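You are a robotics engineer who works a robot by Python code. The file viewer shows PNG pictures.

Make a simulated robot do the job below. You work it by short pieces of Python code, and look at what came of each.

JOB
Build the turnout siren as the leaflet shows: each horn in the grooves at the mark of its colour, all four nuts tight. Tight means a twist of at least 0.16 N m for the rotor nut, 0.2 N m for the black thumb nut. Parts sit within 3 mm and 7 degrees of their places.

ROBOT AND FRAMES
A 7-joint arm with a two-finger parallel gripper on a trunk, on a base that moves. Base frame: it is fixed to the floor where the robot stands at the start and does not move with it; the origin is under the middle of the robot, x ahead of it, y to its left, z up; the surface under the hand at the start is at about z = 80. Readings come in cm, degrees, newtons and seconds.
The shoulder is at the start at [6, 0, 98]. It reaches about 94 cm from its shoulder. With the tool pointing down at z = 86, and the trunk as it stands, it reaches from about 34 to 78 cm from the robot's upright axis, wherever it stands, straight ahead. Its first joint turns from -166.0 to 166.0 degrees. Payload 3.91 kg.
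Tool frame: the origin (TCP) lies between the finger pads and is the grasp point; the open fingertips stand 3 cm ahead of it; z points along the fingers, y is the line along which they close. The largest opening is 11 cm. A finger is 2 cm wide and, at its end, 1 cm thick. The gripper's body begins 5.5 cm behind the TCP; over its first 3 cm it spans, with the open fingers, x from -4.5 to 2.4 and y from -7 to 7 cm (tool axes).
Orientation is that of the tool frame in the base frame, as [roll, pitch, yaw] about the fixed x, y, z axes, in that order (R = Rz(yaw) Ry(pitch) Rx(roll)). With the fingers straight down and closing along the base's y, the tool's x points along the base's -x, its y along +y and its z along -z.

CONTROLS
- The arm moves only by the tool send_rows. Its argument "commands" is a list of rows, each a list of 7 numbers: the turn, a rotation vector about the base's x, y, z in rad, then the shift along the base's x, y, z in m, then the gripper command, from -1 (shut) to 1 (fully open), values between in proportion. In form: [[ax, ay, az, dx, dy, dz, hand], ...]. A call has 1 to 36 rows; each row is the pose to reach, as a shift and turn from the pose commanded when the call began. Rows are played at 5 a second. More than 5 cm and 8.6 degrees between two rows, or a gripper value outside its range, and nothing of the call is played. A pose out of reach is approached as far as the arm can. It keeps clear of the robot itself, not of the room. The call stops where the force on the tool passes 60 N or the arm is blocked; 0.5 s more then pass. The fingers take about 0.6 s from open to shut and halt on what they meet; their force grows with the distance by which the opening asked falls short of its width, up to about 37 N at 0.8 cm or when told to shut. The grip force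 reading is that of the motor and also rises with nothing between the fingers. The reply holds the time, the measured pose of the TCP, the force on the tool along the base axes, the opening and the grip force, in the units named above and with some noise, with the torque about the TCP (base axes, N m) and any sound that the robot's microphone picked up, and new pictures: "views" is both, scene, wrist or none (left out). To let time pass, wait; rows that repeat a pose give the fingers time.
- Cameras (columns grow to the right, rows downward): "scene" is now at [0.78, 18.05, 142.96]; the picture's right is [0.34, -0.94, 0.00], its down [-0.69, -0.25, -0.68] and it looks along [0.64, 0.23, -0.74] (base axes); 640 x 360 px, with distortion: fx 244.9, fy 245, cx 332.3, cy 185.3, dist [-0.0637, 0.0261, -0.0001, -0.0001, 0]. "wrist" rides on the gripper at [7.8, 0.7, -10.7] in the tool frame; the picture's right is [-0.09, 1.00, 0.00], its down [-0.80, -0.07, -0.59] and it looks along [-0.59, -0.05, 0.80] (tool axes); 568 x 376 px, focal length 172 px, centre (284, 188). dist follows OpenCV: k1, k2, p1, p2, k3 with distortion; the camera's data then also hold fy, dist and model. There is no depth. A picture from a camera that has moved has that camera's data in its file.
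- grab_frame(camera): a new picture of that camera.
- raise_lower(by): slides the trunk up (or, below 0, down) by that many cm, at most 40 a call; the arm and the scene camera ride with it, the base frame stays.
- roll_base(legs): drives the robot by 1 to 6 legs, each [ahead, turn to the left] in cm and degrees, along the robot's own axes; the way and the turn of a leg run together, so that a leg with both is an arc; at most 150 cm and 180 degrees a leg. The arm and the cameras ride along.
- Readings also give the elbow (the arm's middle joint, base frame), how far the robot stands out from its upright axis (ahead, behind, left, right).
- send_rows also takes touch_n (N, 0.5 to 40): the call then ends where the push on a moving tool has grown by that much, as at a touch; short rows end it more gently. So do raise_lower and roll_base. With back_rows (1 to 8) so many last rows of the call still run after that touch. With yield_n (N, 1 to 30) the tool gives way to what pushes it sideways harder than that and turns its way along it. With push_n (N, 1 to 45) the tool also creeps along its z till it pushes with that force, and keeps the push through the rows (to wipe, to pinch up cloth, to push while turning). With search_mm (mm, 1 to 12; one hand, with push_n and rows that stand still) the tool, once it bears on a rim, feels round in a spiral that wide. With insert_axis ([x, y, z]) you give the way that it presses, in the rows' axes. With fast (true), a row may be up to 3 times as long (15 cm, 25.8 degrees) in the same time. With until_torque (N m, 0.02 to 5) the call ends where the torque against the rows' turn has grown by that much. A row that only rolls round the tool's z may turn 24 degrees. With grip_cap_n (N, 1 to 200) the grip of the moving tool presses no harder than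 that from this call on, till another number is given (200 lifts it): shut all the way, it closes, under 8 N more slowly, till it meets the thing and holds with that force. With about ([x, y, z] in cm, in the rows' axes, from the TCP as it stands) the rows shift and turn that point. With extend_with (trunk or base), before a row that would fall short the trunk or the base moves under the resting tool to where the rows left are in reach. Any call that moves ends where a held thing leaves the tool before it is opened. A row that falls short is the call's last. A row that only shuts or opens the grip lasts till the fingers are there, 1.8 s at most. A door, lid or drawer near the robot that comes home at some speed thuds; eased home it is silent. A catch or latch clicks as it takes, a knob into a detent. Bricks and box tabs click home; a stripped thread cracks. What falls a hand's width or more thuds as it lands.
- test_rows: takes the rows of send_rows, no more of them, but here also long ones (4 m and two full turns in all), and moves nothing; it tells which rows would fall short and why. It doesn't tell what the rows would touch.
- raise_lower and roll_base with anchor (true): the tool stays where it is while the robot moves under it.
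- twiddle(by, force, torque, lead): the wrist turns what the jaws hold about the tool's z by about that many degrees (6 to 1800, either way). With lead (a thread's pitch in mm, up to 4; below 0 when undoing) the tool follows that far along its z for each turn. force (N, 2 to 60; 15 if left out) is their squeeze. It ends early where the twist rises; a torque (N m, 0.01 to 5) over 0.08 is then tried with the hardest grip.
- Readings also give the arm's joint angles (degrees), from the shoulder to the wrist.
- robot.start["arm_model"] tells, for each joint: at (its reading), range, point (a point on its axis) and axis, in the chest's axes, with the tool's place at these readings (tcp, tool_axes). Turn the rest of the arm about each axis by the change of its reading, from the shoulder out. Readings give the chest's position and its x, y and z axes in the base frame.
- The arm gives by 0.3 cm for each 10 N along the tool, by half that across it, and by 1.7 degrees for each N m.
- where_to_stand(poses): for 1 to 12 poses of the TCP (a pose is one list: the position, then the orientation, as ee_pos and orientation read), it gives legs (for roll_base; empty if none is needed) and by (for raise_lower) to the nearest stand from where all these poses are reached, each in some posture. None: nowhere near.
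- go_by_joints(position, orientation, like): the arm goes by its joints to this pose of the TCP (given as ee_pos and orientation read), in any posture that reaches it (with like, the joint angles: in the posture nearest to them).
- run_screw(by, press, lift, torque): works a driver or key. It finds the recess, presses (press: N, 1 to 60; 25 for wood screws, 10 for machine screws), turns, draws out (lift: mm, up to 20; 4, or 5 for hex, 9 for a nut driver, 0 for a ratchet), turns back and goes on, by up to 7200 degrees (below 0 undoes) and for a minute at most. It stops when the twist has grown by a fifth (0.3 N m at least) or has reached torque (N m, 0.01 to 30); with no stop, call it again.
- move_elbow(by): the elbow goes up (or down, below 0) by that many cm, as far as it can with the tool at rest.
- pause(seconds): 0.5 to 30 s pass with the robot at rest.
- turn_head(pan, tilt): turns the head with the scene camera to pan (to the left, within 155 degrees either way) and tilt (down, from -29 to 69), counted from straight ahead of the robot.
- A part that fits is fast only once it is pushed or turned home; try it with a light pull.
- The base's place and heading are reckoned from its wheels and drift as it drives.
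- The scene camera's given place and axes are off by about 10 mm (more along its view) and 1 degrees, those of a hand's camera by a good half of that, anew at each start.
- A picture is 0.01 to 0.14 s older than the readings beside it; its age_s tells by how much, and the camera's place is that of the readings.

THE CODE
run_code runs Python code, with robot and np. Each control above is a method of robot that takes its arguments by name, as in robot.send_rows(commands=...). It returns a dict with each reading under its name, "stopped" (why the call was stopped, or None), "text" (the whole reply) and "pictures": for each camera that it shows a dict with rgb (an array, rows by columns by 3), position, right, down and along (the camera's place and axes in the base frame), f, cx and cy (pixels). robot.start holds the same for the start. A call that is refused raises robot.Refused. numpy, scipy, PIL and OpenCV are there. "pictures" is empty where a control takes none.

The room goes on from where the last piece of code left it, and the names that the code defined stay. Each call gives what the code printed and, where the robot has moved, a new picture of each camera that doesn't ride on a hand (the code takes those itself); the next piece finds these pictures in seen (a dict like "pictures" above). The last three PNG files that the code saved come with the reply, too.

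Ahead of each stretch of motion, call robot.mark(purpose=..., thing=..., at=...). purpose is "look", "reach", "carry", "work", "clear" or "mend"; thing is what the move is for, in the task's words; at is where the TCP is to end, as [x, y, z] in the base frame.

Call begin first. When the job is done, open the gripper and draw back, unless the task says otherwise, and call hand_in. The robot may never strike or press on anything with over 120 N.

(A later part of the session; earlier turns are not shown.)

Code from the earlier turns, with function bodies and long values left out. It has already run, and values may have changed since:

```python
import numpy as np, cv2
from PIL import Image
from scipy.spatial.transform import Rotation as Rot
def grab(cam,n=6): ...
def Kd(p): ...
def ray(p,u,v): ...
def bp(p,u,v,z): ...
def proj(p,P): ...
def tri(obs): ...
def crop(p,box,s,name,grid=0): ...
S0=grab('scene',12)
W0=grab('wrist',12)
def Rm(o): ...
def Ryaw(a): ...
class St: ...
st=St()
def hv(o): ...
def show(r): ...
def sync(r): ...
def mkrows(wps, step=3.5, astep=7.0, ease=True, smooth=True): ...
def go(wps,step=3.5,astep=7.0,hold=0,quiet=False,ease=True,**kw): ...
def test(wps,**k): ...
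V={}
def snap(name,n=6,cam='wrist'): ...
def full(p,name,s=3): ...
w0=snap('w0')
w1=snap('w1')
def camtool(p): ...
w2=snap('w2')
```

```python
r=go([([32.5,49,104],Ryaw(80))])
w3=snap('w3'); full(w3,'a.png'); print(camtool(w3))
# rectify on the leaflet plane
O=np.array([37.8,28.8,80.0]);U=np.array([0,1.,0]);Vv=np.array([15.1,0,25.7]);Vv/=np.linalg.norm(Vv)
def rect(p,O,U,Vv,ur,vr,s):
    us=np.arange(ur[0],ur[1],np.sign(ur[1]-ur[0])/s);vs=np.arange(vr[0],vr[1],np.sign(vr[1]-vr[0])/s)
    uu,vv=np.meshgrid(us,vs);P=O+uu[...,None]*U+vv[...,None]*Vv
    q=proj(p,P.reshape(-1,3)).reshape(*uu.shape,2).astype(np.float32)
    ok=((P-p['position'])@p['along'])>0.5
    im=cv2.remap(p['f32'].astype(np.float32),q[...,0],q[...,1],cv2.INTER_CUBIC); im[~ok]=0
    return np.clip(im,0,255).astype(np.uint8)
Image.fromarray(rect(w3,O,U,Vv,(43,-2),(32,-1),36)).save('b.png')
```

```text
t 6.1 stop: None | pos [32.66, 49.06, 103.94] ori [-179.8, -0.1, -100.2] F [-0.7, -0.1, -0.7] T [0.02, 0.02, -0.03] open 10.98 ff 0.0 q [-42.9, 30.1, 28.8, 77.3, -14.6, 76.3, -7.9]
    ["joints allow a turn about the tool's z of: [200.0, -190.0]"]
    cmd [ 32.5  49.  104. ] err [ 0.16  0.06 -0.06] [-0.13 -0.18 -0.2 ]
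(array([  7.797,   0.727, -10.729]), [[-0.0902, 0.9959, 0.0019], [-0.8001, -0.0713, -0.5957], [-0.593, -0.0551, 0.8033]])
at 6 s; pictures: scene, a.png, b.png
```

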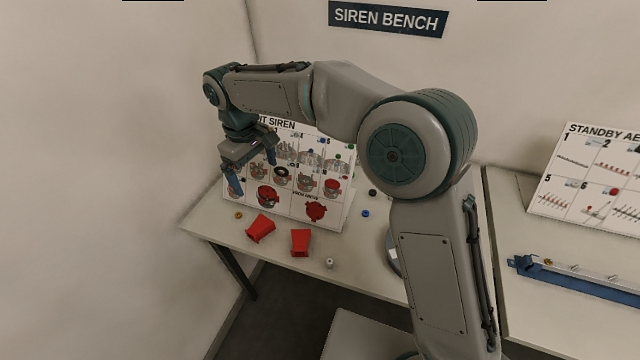

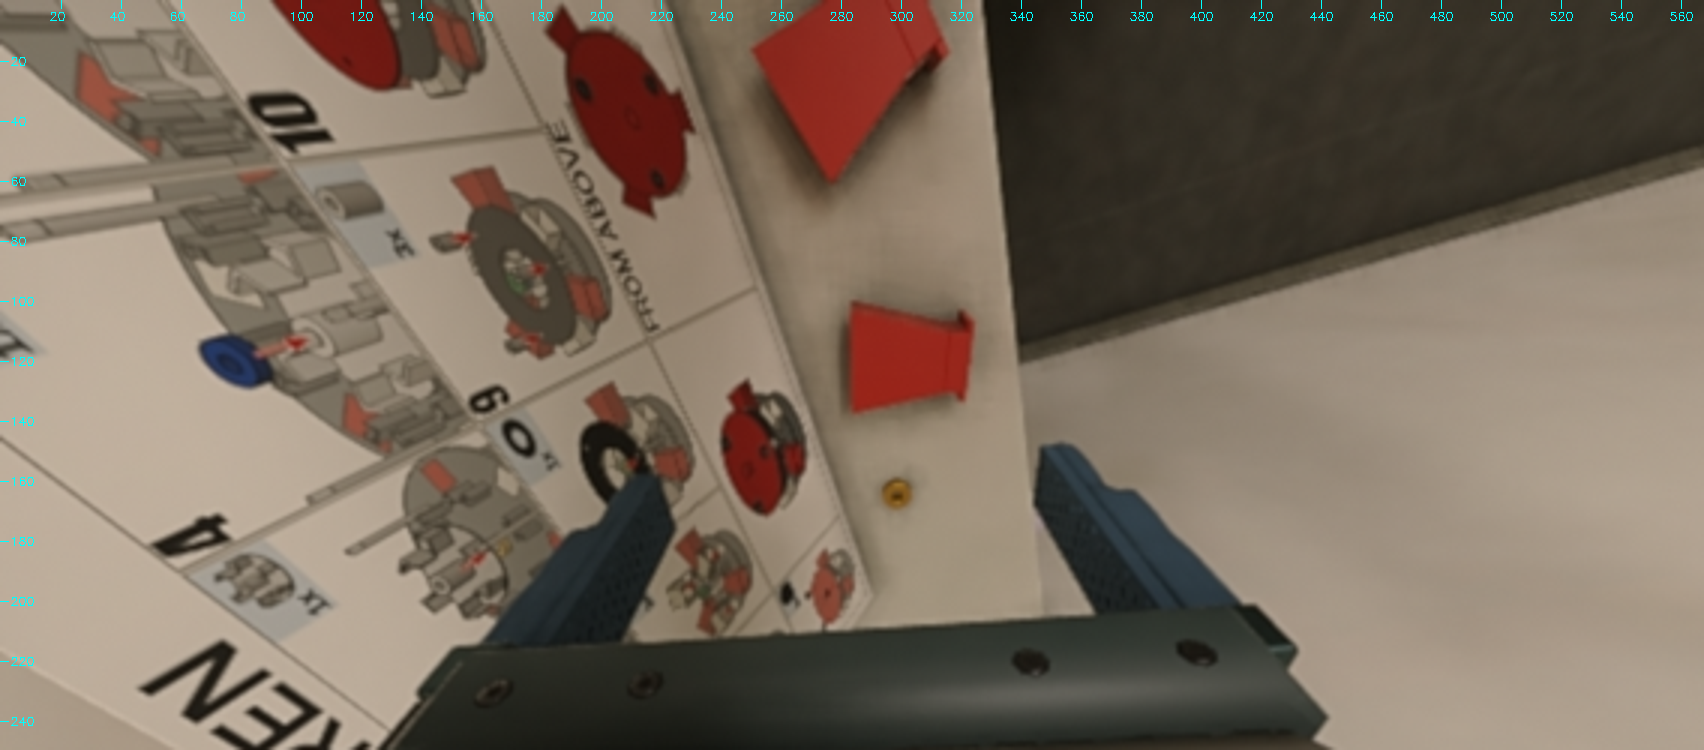

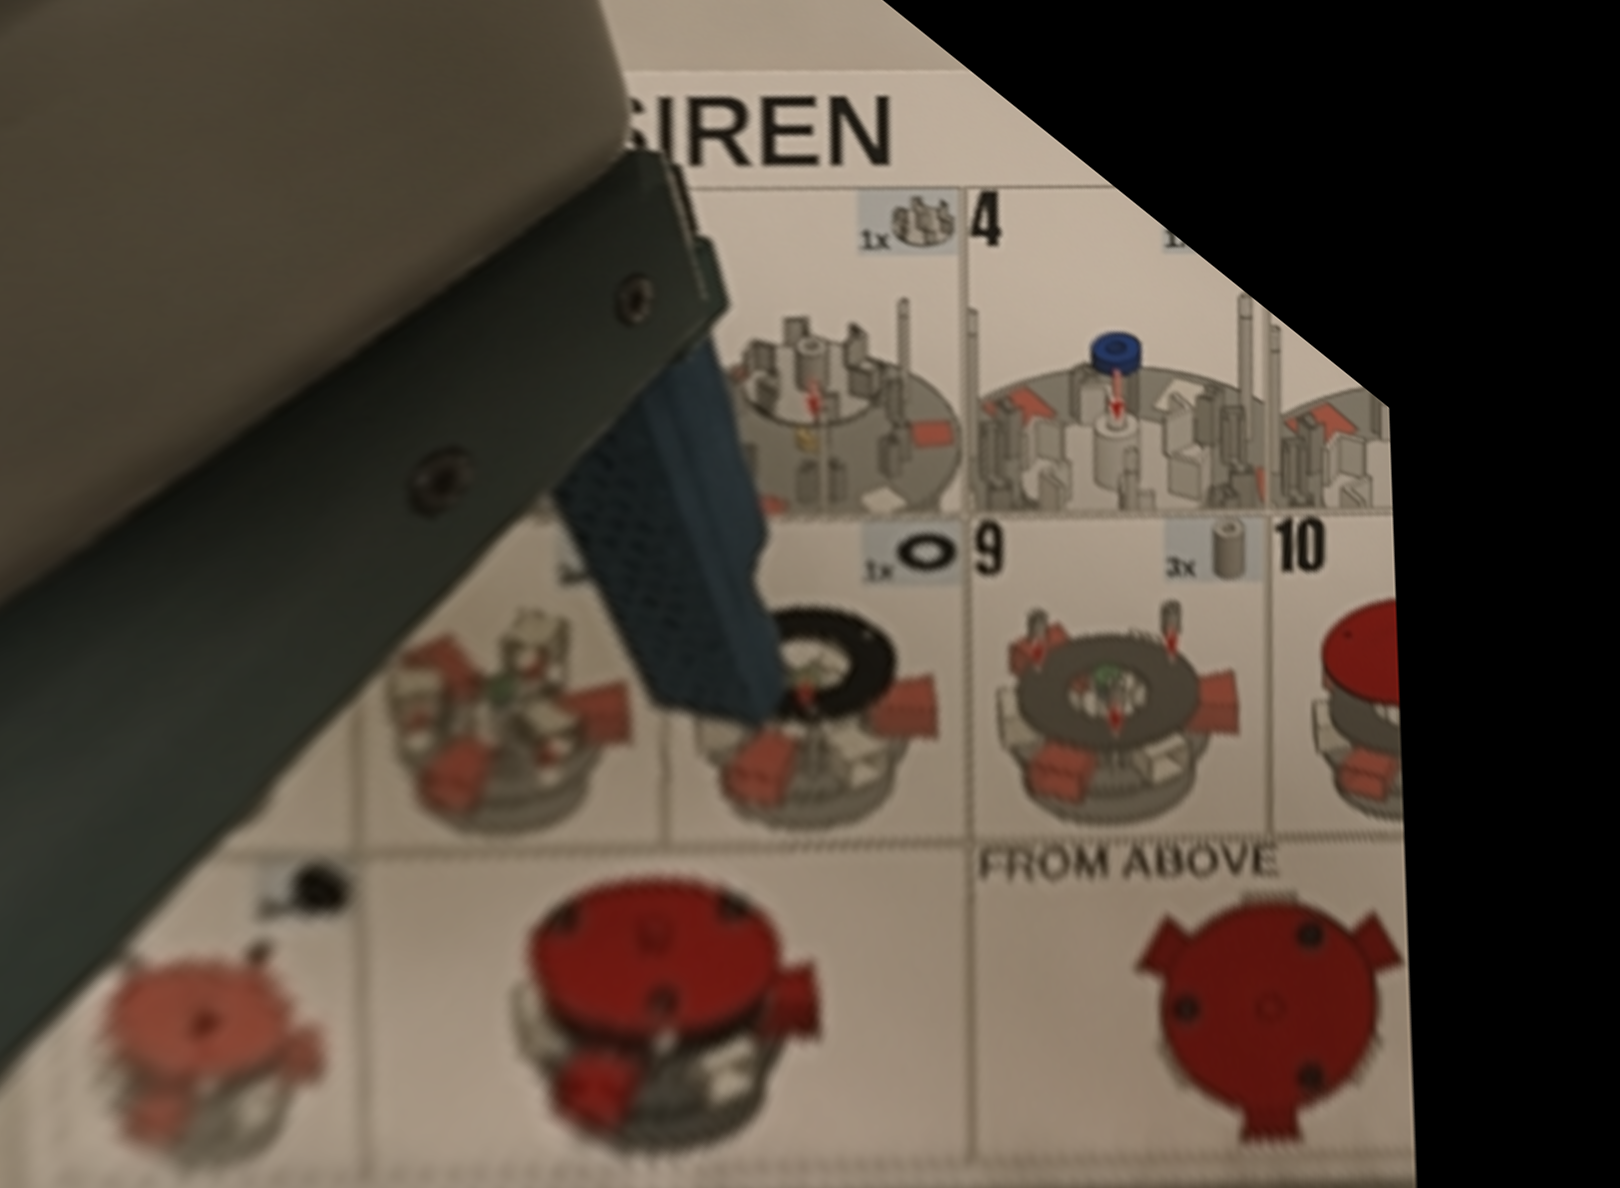

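```python
print(bp(w3,298.5,163.7,80.8),bp(w1,473,179.7,80.8))
r=go([([32.5,60.5,95],Ryaw(65),5.0)])
w4=snap('w4'); full(w4,'a.png'); print(camtool(w4))
Image.fromarray(rect(w4,O,U,Vv,(43,-2),(32,-1),36)).save('b.png')
```

```text
[32.48156738 60.03557936 80.8       ] [32.45699746 59.06308429 80.8       ]
t 7.8 stop: None | pos [32.57, 60.61, 94.96] ori [180.0, -0.2, -115.0] F [0.6, 0.5, -0.4] T [0.01, -0.03, -0.01] open 5.02 ff 0.1 q [-56.4, 50.9, 22.7, 54.0, -17.8, 78.2, 10.1]
    ["joints allow a turn about the tool's z of: [180.0, -200.0]"]
    cmd [32.5 60.5 95. ] err [ 0.07  0.11 -0.04] [-0.18  0.08  0.  ]
(array([  7.919,   0.86 , -10.632]), [[-0.0894, 0.996, 0.0006], [-0.8005, -0.0715, -0.5951], [-0.5926, -0.0537, 0.8036]])
at 8 s; pictures: scene, a.png, b.png
```

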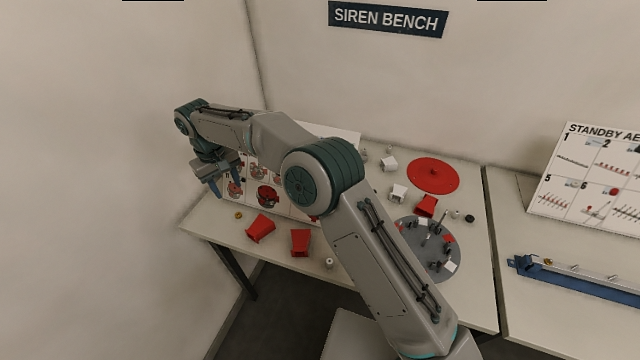

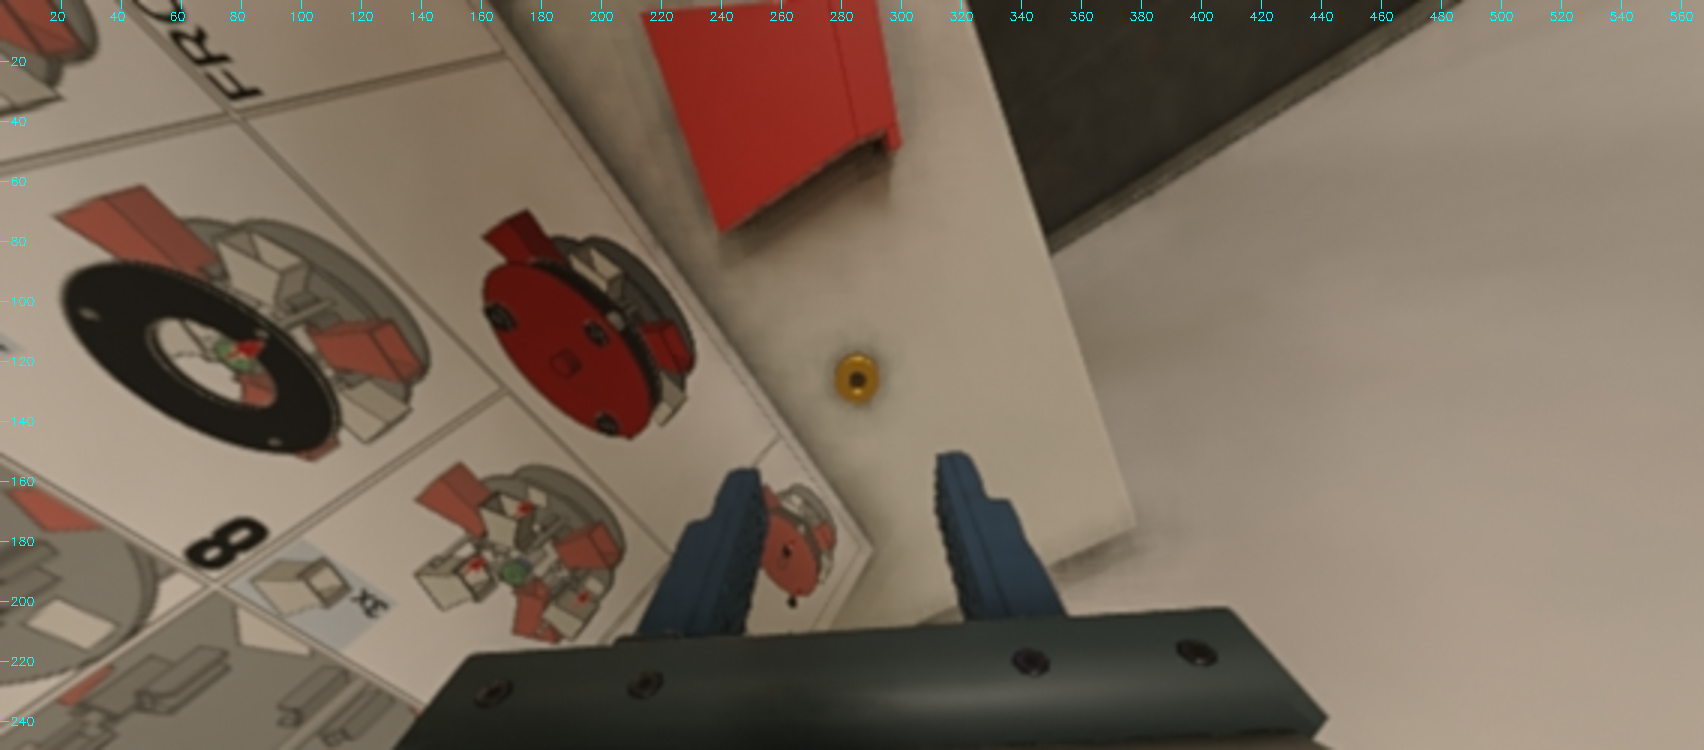

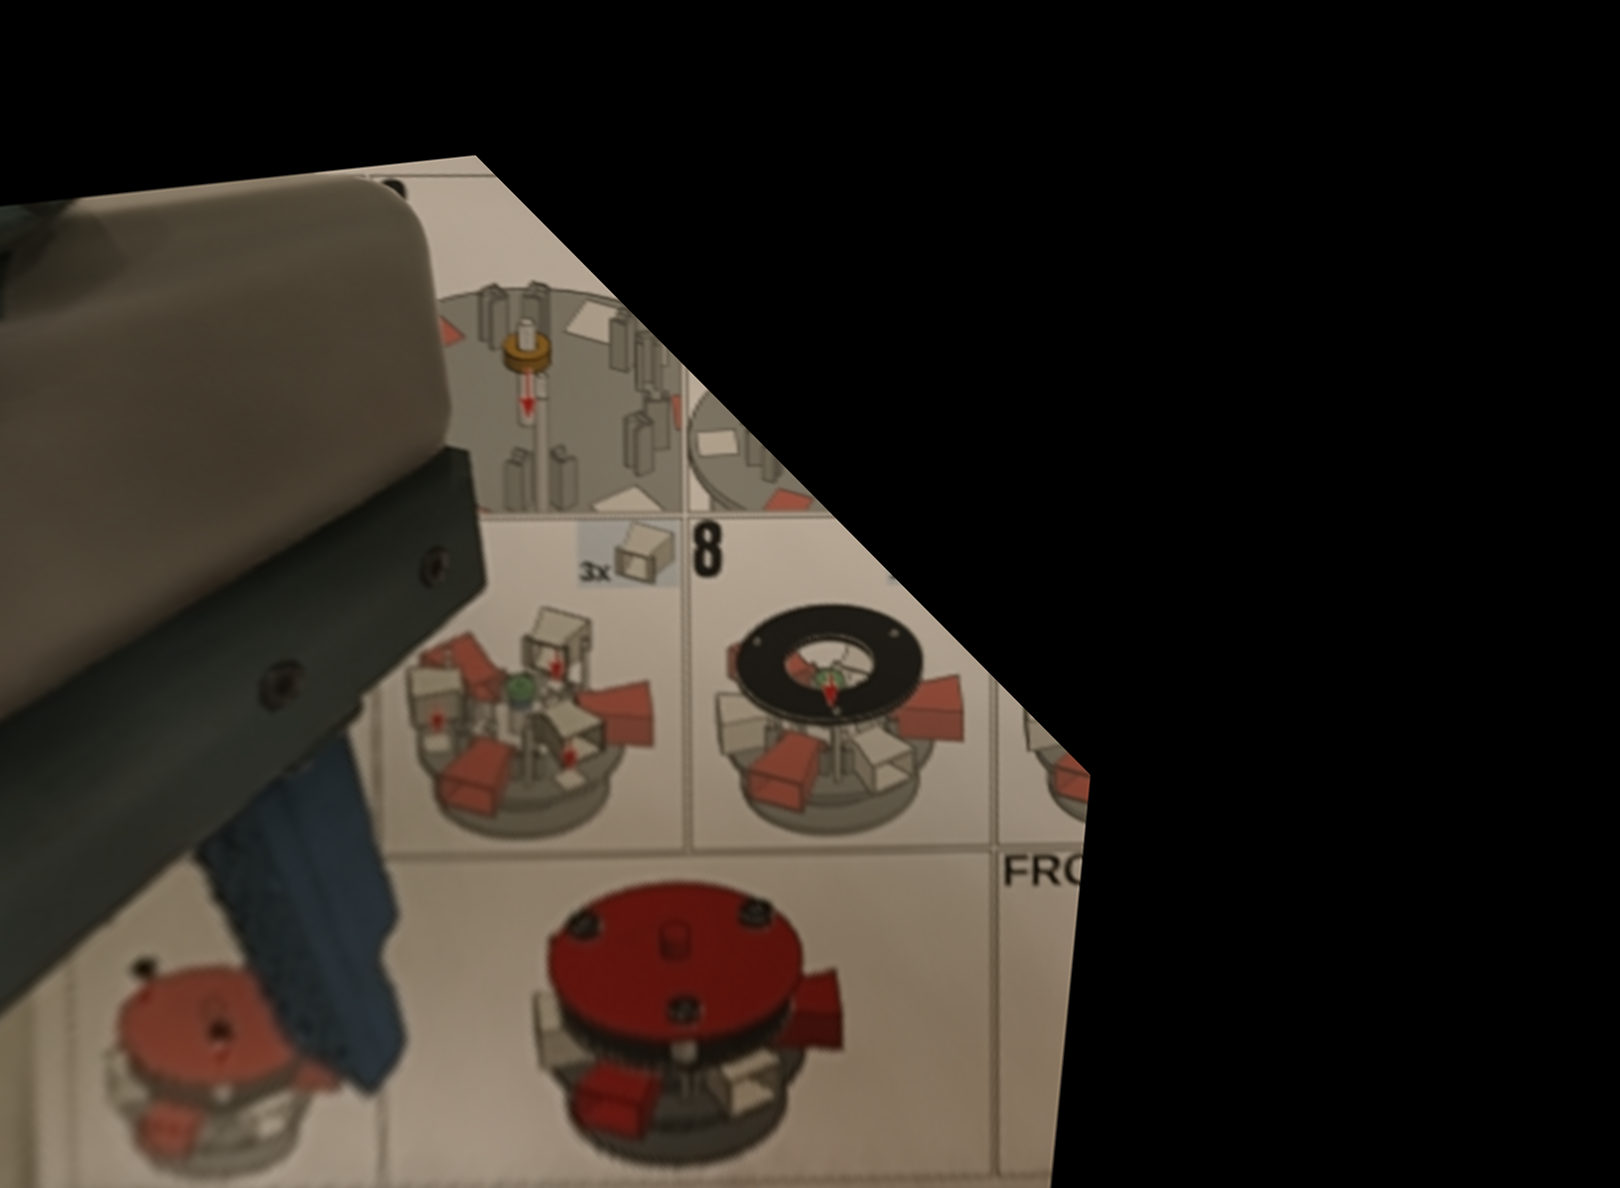

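```python
from scipy.ndimage import map_coordinates, gaussian_filter
from scipy.optimize import least_squares
def samp(img,xy):
    return np.stack([map_coordinates(img[...,c],[xy[...,1],xy[...,0]],order=3,mode='nearest',prefilter=False) for c in range(3)],-1)
def spl(p):
    if 'spl' not in p:
        from scipy.ndimage import spline_filter
        p['spl']=np.stack([spline_filter(p['f32'][...,c].astype(float),order=3) for c in range(3)],-1)
    return p['spl']
def edge(p,pts,nrm,rng=3.0,w=None,pol=0):
    # offset along nrm of the strongest edge; w: channel weights (signed when pol!=0)
    t=np.arange(-rng-0.5,rng+0.51,0.25)
    tg=np.stack([-nrm[:,1],nrm[:,0]],1)
    xy=pts[:,None,:]+t[None,:,None]*nrm[:,None,:]
    I=(samp(spl(p),xy)*2+samp(spl(p),xy+0.7*tg[:,None,:])+samp(spl(p),xy-0.7*tg[:,None,:]))/4
    G=(I[:,4:]-I[:,:-4]); tt=t[2:-2]
    if w is None: g=np.linalg.norm(G,axis=2)/np.sqrt(3)
    else:
        g=G@np.array(w,float); g=np.abs(g) if pol==0 else g*pol
    k=np.argmax(g*np.exp(-0.5*(tt/(1.5*rng))**2),1); k=np.clip(k,1,len(tt)-2); i=np.arange(len(k))
    for _ in range(3):
        k=np.where(g[i,k+1]>g[i,k],np.minimum(k+1,len(tt)-2),np.where(g[i,k-1]>g[i,k],np.maximum(k-1,1),k))
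    a,b,c=g[i,k-1],g[i,k],g[i,k+1]
    d=np.clip(0.5*(a-c)/np.minimum(a-2*b+c,-1e-6),-1,1)
    ok=(k>1)&(k<len(tt)-2)
    return tt[k]+0.25*d,b*ok
def fitline(p,a,b,rng=2.0,w=None,m=1.8):
    a=np.array(a,float);b=np.array(b,float)
    for it in range(2):
        L=np.linalg.norm(b-a);d=(b-a)/L;n=np.array([-d[1],d[0]])
        s=np.linspace(m,L-m,max(4,int(L)));pts=a+s[:,None]*d
        o,g=edge(p,pts,np.tile(n,(len(s),1)),rng if it==0 else 1.2,w)
        res=least_squares(lambda x:(x[0]+(x[1]-x[0])*s/L-o)*np.sqrt(g/(g.max()+1e-9)),[0,0],loss='soft_l1',f_scale=.2).x
        a,b=a+res[0]*n,b+res[1]*n
    return a,b
def isect(l1,l2):
    h=lambda l:np.cross(np.r_[l[0],1],np.r_[l[1],1]); x=np.cross(h(l1),h(l2)); return x[:2]/x[2]
def poly(p,vs,rng=2.0,w=None):
    n=len(vs); Ls=[fitline(p,vs[i],vs[(i+1)%n],rng,w) for i in range(n)]
    return np.array([isect(Ls[i-1],Ls[i]) for i in range(n)])
def corner(p,a,c,b,rng=2.0,w=None): return isect(fitline(p,a,c,rng,w),fitline(p,c,b,rng,w))
m0={'R1':[(333.3,13.3),(351.5,9.3),(350.3,32.3),(333.5,36.3)],'W1':[(392,31.7),(397.5,48.5),(381.7,61.5),(375,46.5)],'R2':[(388.3,98.5),(379.5,112),(368.7,106),(378,92)],
'W2':[(346.5,136),(333,138),(333,124.5),(346.5,122.5)],'R3':[(302.3,125),(294.3,115.5),(305,106.3),(312.3,116.3)],'W3':[(288,71),(294.3,53),(309,60),(302.5,77.7)]}
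m1={'R1':[(266,23),(284.5,31.5),(278.3,54.3),(261,47)],'W1':[(315,80),(315.5,99.5),(299.3,102.7),(297.3,84)],'R2':[(297.5,139.5),(288,148),(278.3,138.3),(289,129)],
'W2':[(251,154.5),(237,150),(238.3,137),(253.7,141.3)],'R3':[(205,119.5),(199,103),(213.7,100),(219.3,116.7)],'W3':[(202.3,49.7),(214.7,34.7),(229.3,53),(217.7,67.7)]}
OBS={}
def add(name,view,uv): OBS.setdefault(name,{})[view]=np.array(uv,float)
for vw,mm in (('w0',m0),('w1',m1)):
    for k,vs in mm.items():
        c=poly(V[vw],vs)
        for i in range(4): add(k+str(i),vw,c[i])
        print(vw,k,np.abs(c-np.array(vs)).max().round(1),end='; ')
print()
for k in ['R10','R11','R12','R13','W20','W33']:
    print(k,tri([(V[v],*uv) for v,uv in OBS[k].items()]))
def tiles(items,name,s=10,h=22,cols=4):
    T=[]
    for p,(u,v),pts in items:
        u0,v0=int(round(u))-h,int(round(v))-h
        M=np.array([[1/s,0,u0-.5+.5/s],[0,1/s,v0-.5+.5/s]])
        a=cv2.warpAffine(p['f32'].astype(np.float32),M,(2*h*s,2*h*s),flags=cv2.INTER_CUBIC|cv2.WARP_INVERSE_MAP)
        lo,hi=np.percentile(a,.5),np.percentile(a,99.8); a=np.clip((a-lo)/(hi-lo+1e-6),0,1)**0.8*255; a=np.ascontiguousarray(a.astype(np.uint8))
        for x in range((u0//5+1)*5,u0+2*h,5):
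            X=int((x-u0+.5)*s); cv2.line(a,(X,0),(X,6),(0,255,255),1)
            if x%10==0: cv2.putText(a,str(x),(X-12,18),0,.4,(0,255,255),1)
        for y in range((v0//5+1)*5,v0+2*h,5):
            Y=int((y-v0+.5)*s); cv2.line(a,(0,Y),(6,Y),(0,255,255),1)
            if y%10==0: cv2.putText(a,str(y),(8,Y+4),0,.4,(0,255,255),1)
        for q in pts: cv2.circle(a,(int((q[0]-u0+.5)*s),int((q[1]-v0+.5)*s)),1,(0,255,0),-1)
        T.append(a)
    while len(T)%cols and len(T)>cols: T.append(np.zeros_like(T[0]))
    Image.fromarray(np.vstack([np.hstack(T[i:i+cols]) for i in range(0,len(T),cols)])).save(name)
tiles([(w1,(420,133),[]),(w1,(465,158),[]),(w2,(314,143),[]),(w3,(302,118),[]),(w3,(280,35),[]),(w2,(322,195),[])],'a.png',7,38,3)
tiles([(w1,(215,170),[]),(w1,(355,162),[]),(w4,(245,170),[]),(w4,(322,165),[])],'b.png',9,22,4)
```

```text
w0 R1 0.6; w0 W1 0.8; w0 R2 1.2; w0 W2 0.8; w0 R3 0.9; w0 W3 0.7; w1 R1 1.0; w1 W1 0.4; w1 R2 0.7; w1 W2 1.7; w1 R3 0.8; w1 W3 0.9; 
R10 (array([28.31282466,  3.13893418, 86.04429411]), [array([-0. ,  0.4]), array([ 0.1, -0.4])])
R11 (array([28.09229986,  5.66856268, 85.93884389]), [array([-0. ,  0.5]), array([ 0.1, -0.4])])
R12 (array([30.63327044,  5.89524525, 85.86540362]), [array([0. , 0.6]), array([ 0.1, -0.5])])
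R13 (array([30.84502718,  3.35342279, 86.00125818]), [array([0. , 0.3]), array([ 0. , -0.3])])
W20 (array([46.68562898,  7.24053908, 86.08452171]), [array([0.1, 0.3]), array([-0. , -0.3])])
W33 (array([35.79845695, -1.5079526 , 86.00083143]), [array([0.1, 0.4]), array([-0. , -0.4])])
at 8 s; pictures: a.png, b.png
```

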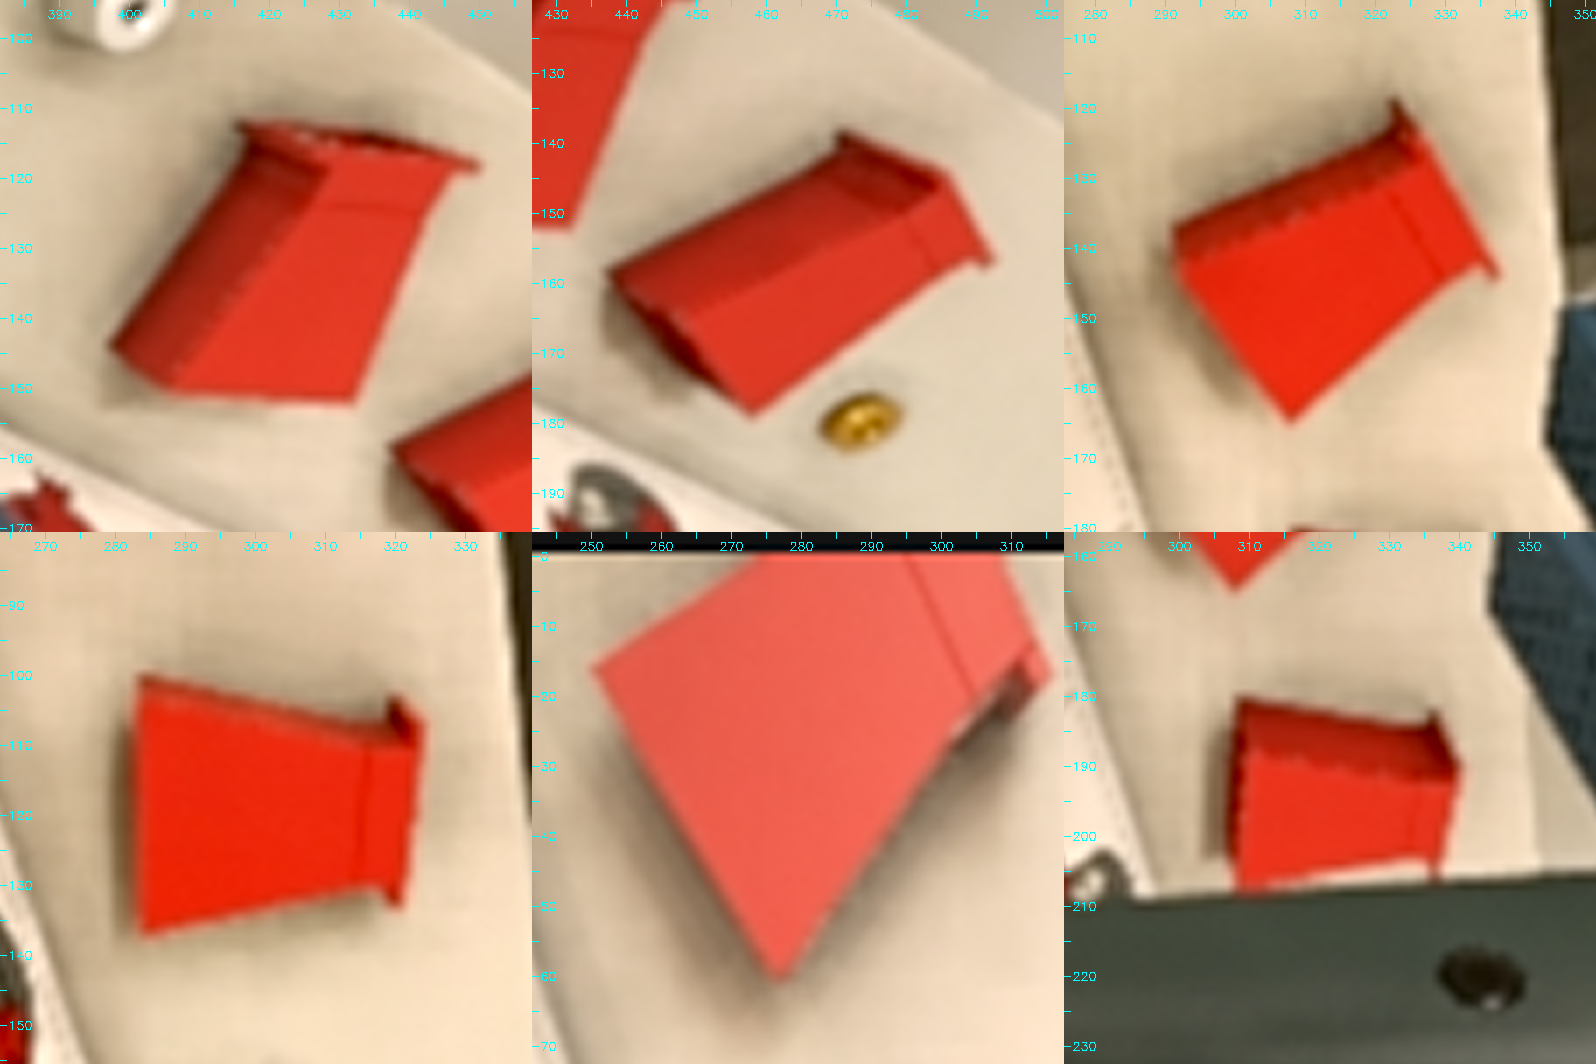

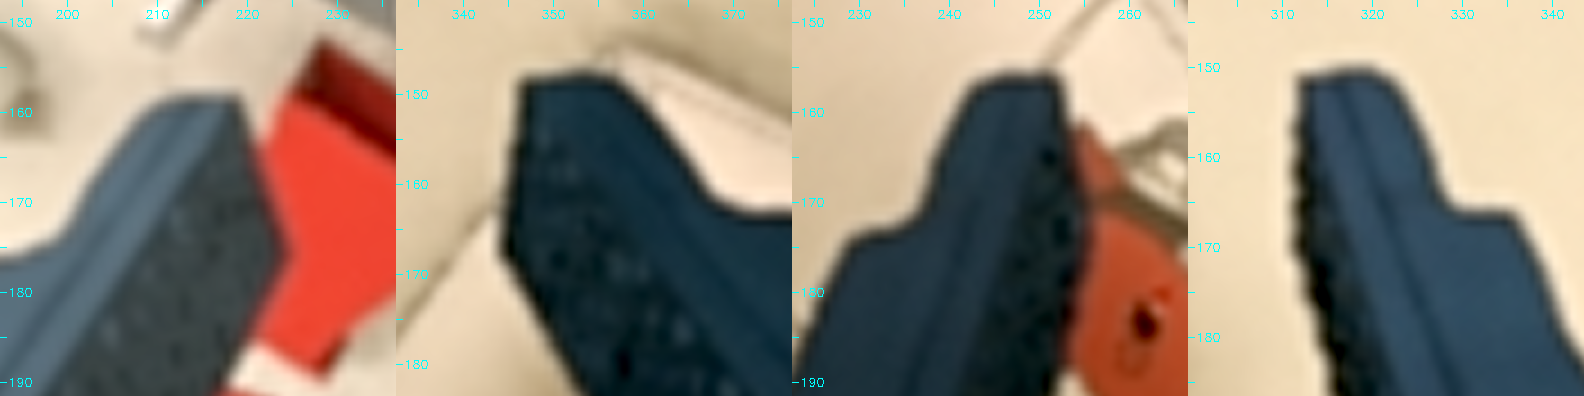

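```python
# gripper mask in wrist pictures
def gmask(p):
    m=np.zeros((376,568),np.uint8)
    cv2.fillPoly(m,[np.array([(100,376),(120,250),(145,210),(415,196),(450,238),(568,330),(568,376)])],1)
    o=p['opening']; dx=(10.98-o)/5.96*33
    cv2.fillPoly(m,[np.array([(205+dx,153),(224+dx,153),(230+dx,180),(215+dx*1.2,216),(150+dx*1.5,216)]).astype(np.int32),np.array([(341-dx,144),(362-dx,144),(420-dx*1.5,203),(362-dx*1.3,210),(339-dx,170)]).astype(np.int32)],1)
    cv2.fillPoly(m,[np.array([(0,376),(50,340),(120,250),(200,376)])],1)
    return m
def rectm(p,O,U,Vv,ur,vr,s):
    q=dict(p); q['f32']=np.repeat((1-gmask(p))[...,None]*255.,3,2); return rect(q,O,U,Vv,ur,vr,s)[...,0]>250
s_=16; ur=(43,-2); vr=(32,-1)
RI={k:(cv2.GaussianBlur(cv2.cvtColor(rect(V[k],O,U,Vv,ur,vr,s_),cv2.COLOR_RGB2GRAY).astype(np.float32),(0,0),1.5),rectm(V[k],O,U,Vv,ur,vr,s_)) for k in('w0','w1','w2','w3','w4')}
def r2i(k,x,y): return proj(V[k],O+(ur[0]-x/s_)*U+(vr[0]-y/s_)*Vv)[0]
cnt={}
for k in [k for k in OBS if k.startswith('L')]: del OBS[k]
H=22;Sx=18
for ref in('w3','w4','w2'):
    im,mk=RI[ref]; mk2=cv2.erode(mk.astype(np.uint8),np.ones((2*H+3,2*H+3)),borderValue=0); mk2[:, :int(3.5*s_)]=0; mk2[:,int(41.5*s_):]=0; mk2[:int(4*s_)]=0; mk2[int(30.5*s_):]=0
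    cs=cv2.goodFeaturesToTrack(im,60,0.02,30,mask=mk2,blockSize=15)
    for j,(x,y) in enumerate(cs[:,0].astype(int)):
        T=im[y-H:y+H+1,x-H:x+H+1]; ob={ref:r2i(ref,x,y)}
        for k in RI:
            if k==ref: continue
            i2,m2=RI[k]; W=np.pad(i2,Sx+H)[y:y+2*(H+Sx)+1,x:x+2*(H+Sx)+1]
            c=cv2.matchTemplate(W,T,cv2.TM_CCOEFF_NORMED); a,b=np.unravel_index(c.argmax(),c.shape)
            if c[a,b]<0.88 or not(0<a<2*Sx and 0<b<2*Sx): continue
            yy,xx=y+a-Sx,x+b-Sx
            if not m2[max(yy-H,0):yy+H,max(xx-H,0):xx+H].all(): continue
            da=.5*(c[a-1,b]-c[a+1,b])/(c[a-1,b]-2*c[a,b]+c[a+1,b]); db=.5*(c[a,b-1]-c[a,b+1])/(c[a,b-1]-2*c[a,b]+c[a,b+1])
            ob[k]=r2i(k,xx+db,yy+da); cnt[ref+k]=cnt.get(ref+k,0)+1
        if len(ob)>1: OBS['L%s_%d'%(ref,j)]=ob
print(cnt)
add('BmL','w1',corner(w1,(412,151),(432,152.3),(440,132)));add('BmL','w2',corner(w2,(294,146),(308,165),(324,150)));add('BmL','w3',corner(w3,(254,24),(277,61.3),(297,30)))
add('AmL','w1',corner(w1,(451,171),(458,179),(478,164)));add('AmL','w3',corner(w3,(283,115),(283.3,137.5),(308,132)));add('AmL','w4',corner(w4,(222,30),(239.3,77),(268,55)))
def blob(p,u,v,r,score):
    y0,x0=int(v-r),int(u-r); I=p['f32'][y0:y0+2*r+1,x0:x0+2*r+1]; s=score(I); bg=np.median(np.r_[s[0],s[-1],s[:,0],s[:,-1]]); fg=np.percentile(s,92)
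    m=cv2.resize(((s-bg)/(fg-bg)).astype(np.float32),None,fx=8,fy=8,interpolation=cv2.INTER_CUBIC)>0.5
    c=max(cv2.findContours(m.astype(np.uint8),cv2.RETR_EXTERNAL,cv2.CHAIN_APPROX_NONE)[0],key=cv2.contourArea); M=cv2.moments(cv2.convexHull(c))
    return np.array([x0+(M['m10']/M['m00']+.5)/8-.5,y0+(M['m01']/M['m00']+.5)/8-.5])
nB=lambda I:-I[...,2]; nR=lambda I:-I[...,0]
for n_,lst,sc_ in [('gold',[('w1',473,180,9),('w3',298,163,8),('w4',285,125,12)],nB),('blue',[('w0',406,122,10),('w1',314,169,8),('w2',194,82,13)],nR),('black1',[('w0',395,158,9),('w1',296,196,8),('w2',146,97,14)],nR),('black2',[('w0',272,168,8),('w1',168,148,10)],nR)]:
    for vw,u,v,r_ in lst: add(n_,vw,blob(V[vw],u,v,r_,sc_))
CT=np.mean([camtool(V[k])[0] for k in V],0); CR=Rot.from_matrix(np.array([np.array(camtool(V[k])[1]).T for k in V])).mean(); print(CT,CR.as_matrix().T)
def camR(p): 
    u,_,vt=np.linalg.svd(np.array([p['right'],p['down'],p['along']]).T); return u@vt
HE=np.zeros(7)
def fix(p,he=None):
    he=HE if he is None else he
    R0=camR(p); R=R0@Rot.from_rotvec(np.radians(he[:3])).as_matrix(); q=dict(p)
    q['position']=p['position']+R0@he[3:6]; q['right'],q['down'],q['along']=R.T; q['f']=p['f']*(1+he[6]/100); return q
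def pj(q,P):
    D=np.atleast_2d(P)-q['position']; z=D@q['along']; return np.stack([q['cx']+q['f']*(D@q['right'])/z,q['cy']+q['f']*(D@q['down'])/z],-1)
toolcam=dict(position=CT,right=CR.as_matrix()[:,0],down=CR.as_matrix()[:,1],along=CR.as_matrix()[:,2],f=172.5,cx=284.,cy=188.)
FT=[(10.98,-1,1,(219.0,158.0)),(10.98,-1,-1,(224.7,175.8)),(10.98,1,1,(346.3,148.2)),(10.98,1,-1,(343.8,167)),(5.02,-1,1,(252.0,155.4)),(5.02,1,1,(312,150.8)),(5.02,1,-1,(310.7,169.5)),(5.02,-1,-1,(255.4,173.5))]
def ba(usef=False,fw=1.0,verbose=True):
    names=[k for k in OBS if len(OBS[k])>1]
    def res(x):
        he=x[:7]; C={v:fix(V[v],he) for v in {v for k in names for v in OBS[k]}}; out=[]
        for k in names:
            A=np.zeros((3,3));b=np.zeros(3)
            for v,uv in OBS[k].items():
                c=C[v]; r=c['along']+c['right']*(uv[0]-c['cx'])/c['f']+c['down']*(uv[1]-c['cy'])/c['f']; r/=np.linalg.norm(r); M=np.eye(3)-np.outer(r,r);A+=M;b+=M@c['position']
            X=np.linalg.solve(A,b); PT[k]=X
            for v,uv in OBS[k].items(): out+=list(pj(C[v],X)[0]-uv)
        tc=fix(toolcam,he)
        for o,sy,sx,uv in FT: out+=list(fw*0.5*(pj(tc,[sx*x[7],sy*(o/2+x[9]),x[8]])[0]-uv))
        out+=list(he[:3]/0.6*.2)+list(he[3:6]/0.6*.2)+[he[6]*(0.1 if usef else 100),(x[7]-1)/.2*.2,(x[8]-3)/.05*.2,x[9]/.1*.2]
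        return np.array(out)
    s=least_squares(res,np.r_[HE,1,3,0],loss='soft_l1',f_scale=.3,x_scale=.1); r=res(s.x)
    sd=np.sqrt(np.diag(np.linalg.inv(s.jac.T@s.jac)))*.2
    if verbose: print('he',s.x.round(3),'sd',sd.round(3),'med',np.median(np.abs(r)).round(3),'rms',r.std().round(3),'fing',r[-26:-10].round(1))
    return s.x
PT={}
x=ba(fw=0.01);x=ba(True,fw=0.01);x=ba(True);x=ba()
for k in ['gold','blue','black1','black2','BmL','AmL','R10','R11','R12','W20','W33','R30']: print(k,PT[k].round(2))
```

```text
{'w3w4': 8, 'w3w2': 7, 'w4w3': 11, 'w2w0': 9, 'w2w3': 8}
[  7.7786   0.7936 -10.6432] [[-0.088398    0.9960844   0.00129165]
 [-0.80047209 -0.07026643 -0.59523698]
 [-0.59281551 -0.05365169  0.80354917]]
he [ 8.930e-01  1.520e-01 -3.910e-01  4.980e-01  1.559e+00 -1.012e+00
 -0.000e+00  9.980e-01  3.000e+00  2.000e-03] sd [0.096 0.062 0.05  0.043 0.642 0.898 0.002 0.198 0.05  0.1  ] med 0.134 rms 0.26 fing [ 0.  -0.   0.  -0.  -0.1 -0.  -0.  -0.  -0.  -0.  -0.  -0.  -0.  -0.
 -0.  -0. ]
he [ 7.100e-01 -3.900e-02 -5.130e-01  6.730e-01  1.685e+00 -5.460e-01
 -2.856e+00  9.980e-01  2.999e+00  2.000e-03] sd [0.096 0.069 0.045 0.048 0.489 0.685 0.378 0.198 0.05  0.1  ] med 0.126 rms 0.24 fing [-0.  -0.  -0.  -0.  -0.1 -0.  -0.1 -0.  -0.  -0.  -0.  -0.  -0.  -0.
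 -0.  -0. ]
he [ 1.068  0.335 -0.032  0.07   0.649  0.728 -0.27   0.886  2.992 -0.059] sd [0.097 0.064 0.036 0.032 0.047 0.153 0.418 0.015 0.05  0.032] med 0.181 rms 0.314 fing [-1.1  0.1 -0.9  0.1 -0.2 -0.2 -0.2 -0.1 -0.3  0.  -1.2 -0.  -0.6 -0.1
 -0.1 -0. ]
he [ 1.089  0.347 -0.022  0.06   0.663  0.642 -0.     0.888  2.992 -0.047] sd [0.093 0.061 0.033 0.027 0.042 0.073 0.002 0.015 0.05  0.026] med 0.183 rms 0.313 fing [-1.   0.1 -0.9  0.1 -0.2 -0.2 -0.2 -0.1 -0.3  0.  -1.1 -0.  -0.5 -0.1
 -0.1 -0. ]
gold [32.31 60.99 79.35]
blue [46.98 22.82 79.74]
black1 [56.04 22.69 80.04]
black2 [56.33 -9.27 79.76]
BmL [31.69 41.61 82.65]
AmL [33.8  53.05 82.55]
R10 [28.5   3.41 85.67]
R11 [28.27  5.96 85.59]
R12 [30.83  6.2  85.47]
W20 [47.05  7.63 85.38]
W33 [36.08 -1.26 85.48]
R30 [44.17 -1.49 85.37]
at 8 s; pictures: none, as the robot has not moved
```

```python
def resid(he,pref=None):
    for k in OBS:
        if len(OBS[k])<2 or (pref and not k.startswith(pref)): continue
        X,e=tri([(fix(V[v],he),*uv) for v,uv in OBS[k].items()])
        print(k,X.round(2),{v:ee.tolist() for v,ee in zip(OBS[k],e)})
x=ba(fw=0.01); resid(x[:7])
```

```text
he [ 8.930e-01  1.520e-01 -3.910e-01  4.980e-01  1.559e+00 -1.012e+00
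 -0.000e+00  9.980e-01  3.000e+00  2.000e-03] sd [0.096 0.062 0.05  0.043 0.642 0.898 0.002 0.198 0.05  0.1  ] med 0.134 rms 0.26 fing [ 0.  -0.   0.  -0.  -0.1 -0.  -0.  -0.  -0.  -0.  -0.  -0.  -0.  -0.
 -0.  -0. ]
R10 [28.33  3.58 87.61] {'w0': [-0.0, -0.0], 'w1': [-0.0, 0.0]}
R11 [28.09  6.12 87.5 ] {'w0': [-0.0, 0.1], 'w1': [0.0, -0.1]}
R12 [30.64  6.37 87.38] {'w0': [0.0, 0.2], 'w1': [0.0, -0.2]}
R13 [30.88  3.81 87.52] {'w0': [-0.0, -0.0], 'w1': [-0.0, 0.0]}
W10 [30.99 12.68 87.28] {'w0': [-0.0, 0.1], 'w1': [0.0, -0.1]}
W11 [33.2  14.11 87.46] {'w0': [0.0, 0.0], 'w1': [0.0, -0.0]}
W12 [34.73 11.99 87.36] {'w0': [0.0, 0.0], 'w1': [0.0, -0.0]}
W13 [32.57 10.47 87.43] {'w0': [-0.0, -0.0], 'w1': [-0.0, 0.0]}
R20 [40.36 14.69 87.23] {'w0': [0.0, 0.1], 'w1': [0.0, -0.1]}
R21 [42.68 13.68 87.08] {'w0': [0.0, 0.1], 'w1': [0.0, -0.1]}
R22 [41.58 11.39 87.29] {'w0': [0.0, 0.1], 'w1': [0.0, -0.1]}
R23 [39.26 12.45 87.34] {'w0': [0.0, 0.2], 'w1': [0.0, -0.2]}
W20 [46.83  7.84 87.32] {'w0': [0.1, 0.2], 'w1': [0.0, -0.2]}
W21 [47.09  5.14 87.26] {'w0': [0.1, 0.2], 'w1': [0.0, -0.3]}
W22 [44.34  4.97 87.53] {'w0': [0.1, 0.2], 'w1': [0.0, -0.2]}
W23 [44.18  7.58 87.25] {'w0': [0.1, 0.2], 'w1': [0.0, -0.2]}
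R30 [43.95 -1.26 87.43] {'w0': [0.1, 0.2], 'w1': [-0.0, -0.3]}
R31 [41.92 -2.69 87.48] {'w0': [0.0, 0.1], 'w1': [-0.0, -0.2]}
R32 [40.5  -0.66 87.4 ] {'w0': [0.0, 0.0], 'w1': [-0.0, -0.0]}
R33 [42.56  0.78 87.34] {'w0': [0.1, 0.3], 'w1': [-0.0, -0.3]}
W30 [34.79 -3.46 87.52] {'w0': [0.0, 0.1], 'w1': [-0.0, -0.2]}
W31 [32.39 -2.36 87.46] {'w0': [0.0, 0.0], 'w1': [0.0, -0.1]}
W32 [3.348e+01 6.000e-02 8.751e+01] {'w0': [0.0, 0.1], 'w1': [0.0, -0.1]}
W33 [35.9  -1.06 87.49] {'w0': [0.0, 0.1], 'w1': [0.0, -0.2]}
Lw3_7 [38.85 49.51 85.26] {'w3': [0.2, -0.2], 'w4': [-0.2, 0.4]}
Lw3_9 [39.85 40.32 86.76] {'w3': [0.5, -0.2], 'w2': [-0.3, 0.2]}
Lw3_11 [39.84 49.95 87.06] {'w3': [0.1, -0.1], 'w4': [-0.1, 0.2]}
Lw3_14 [41.16 41.9  89.16] {'w3': [0.6, -0.2], 'w2': [-0.4, 0.2]}
Lw3_15 [41.   37.67 88.9 ] {'w3': [0.7, -0.3], 'w2': [-0.5, 0.2]}
Lw3_17 [40.4  34.84 87.94] {'w3': [0.6, -0.2], 'w2': [-0.4, 0.2]}
Lw3_20 [38.04 51.87 83.83] {'w3': [0.2, -0.2], 'w4': [-0.2, 0.3]}
Lw3_22 [41.18 39.7  89.19] {'w3': [0.6, -0.2], 'w2': [-0.4, 0.2]}
Lw3_27 [42.51 39.93 91.46] {'w3': [0.7, -0.3], 'w2': [-0.4, 0.2]}
Lw3_29 [41.1  44.45 89.12] {'w3': [0.2, -0.2], 'w4': [-0.2, 0.4]}
Lw3_30 [42.61 47.59 91.91] {'w3': [0.0, -0.0], 'w4': [-0.0, 0.0]}
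Lw3_33 [38.54 56.44 84.58] {'w3': [0.1, -0.1], 'w4': [-0.1, 0.1]}
Lw3_37 [38.63 53.51 84.94] {'w3': [0.2, -0.1], 'w4': [-0.2, 0.3]}
Lw3_44 [40.14 56.95 87.38] {'w3': [0.0, -0.1], 'w4': [-0.0, 0.1]}
Lw3_45 [41.83 36.59 90.28] {'w3': [0.7, -0.2], 'w2': [-0.4, 0.2]}
Lw4_2 [38.85 49.5  85.25] {'w4': [-0.2, 0.4], 'w3': [0.2, -0.2]}
Lw4_3 [39.83 49.96 87.05] {'w4': [-0.1, 0.2], 'w3': [0.1, -0.1]}
Lw4_4 [41.19 44.46 89.29] {'w4': [-0.2, 0.4], 'w3': [0.2, -0.2]}
Lw4_8 [38.1  51.83 83.92] {'w4': [-0.2, 0.3], 'w3': [0.2, -0.2]}
Lw4_10 [42.61 47.61 91.91] {'w4': [-0.0, 0.1], 'w3': [0.0, -0.0]}
Lw4_13 [38.65 53.54 84.94] {'w4': [-0.2, 0.3], 'w3': [0.1, -0.1]}
Lw4_14 [38.36 56.55 84.24] {'w4': [-0.1, 0.2], 'w3': [0.1, -0.1]}
Lw4_16 [40.11 56.9  87.32] {'w4': [-0.0, 0.1], 'w3': [0.0, -0.1]}
Lw4_17 [40.52 51.43 88.3 ] {'w4': [-0.0, 0.0], 'w3': [0.0, -0.0]}
Lw4_19 [41.39 53.33 89.9 ] {'w4': [-0.1, 0.1], 'w3': [0.0, -0.1]}
Lw4_22 [42.04 58.59 90.56] {'w4': [0.0, -0.0], 'w3': [-0.0, 0.0]}
Lw2_1 [40.41 34.29 87.84] {'w2': [-0.4, 0.2], 'w0': [0.0, -0.5]}
Lw2_2 [39.77 40.25 86.88] {'w2': [-0.3, 0.6], 'w0': [-0.4, -0.3], 'w3': [0.1, -0.4]}
Lw2_3 [41.16 40.73 89.23] {'w2': [-0.5, 0.5], 'w0': [-0.2, -0.4], 'w3': [0.2, -0.2]}
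Lw2_4 [43.14 38.22 92.53] {'w2': [-0.7, 0.3], 'w0': [0.1, -0.4], 'w3': [0.6, -0.1]}
Lw2_5 [41.39 37.28 89.55] {'w2': [-0.6, 0.4], 'w0': [-0.0, -0.4], 'w3': [0.4, -0.2]}
Lw2_6 [42.49 39.98 91.43] {'w2': [-0.4, 0.2], 'w3': [0.7, -0.3]}
Lw2_7 [42.21 35.05 90.93] {'w2': [-0.7, 0.3], 'w0': [0.1, -0.5], 'w3': [0.4, 0.0]}
Lw2_8 [38.31 34.62 84.32] {'w2': [-0.2, 0.3], 'w0': [-0.2, -0.1], 'w3': [0.1, -0.3]}
Lw2_9 [38.64 39.81 84.95] {'w2': [-0.1, 0.5], 'w0': [-0.4, -0.3], 'w3': [-0.1, -0.3]}
Lw2_10 [41.99 31.88 90.39] {'w2': [-0.6, 0.3], 'w0': [-0.0, -0.6]}
BmL [31.38 41.53 84.57] {'w1': [-0.2, -0.5], 'w2': [-0.0, 0.7], 'w3': [-0.2, -0.4]}
AmL [33.47 53.03 84.34] {'w1': [0.6, -0.7], 'w3': [-0.2, 0.0], 'w4': [-1.1, 1.0]}
gold [31.98 61.03 81.04] {'w1': [-0.1, -0.1], 'w3': [0.3, 0.1], 'w4': [-0.5, 0.1]}
blue [46.64 22.81 81.89] {'w0': [0.3, -0.0], 'w1': [-0.2, -0.2], 'w2': [-0.0, 0.2]}
black1 [55.61 22.71 82.25] {'w0': [0.3, 0.1], 'w1': [-0.3, 0.2], 'w2': [0.7, -0.1]}
black2 [56.07 -8.98 82.01] {'w0': [0.2, 0.4], 'w1': [-0.0, -0.5]}
at 8 s; pictures: none, as the robot has not moved
```

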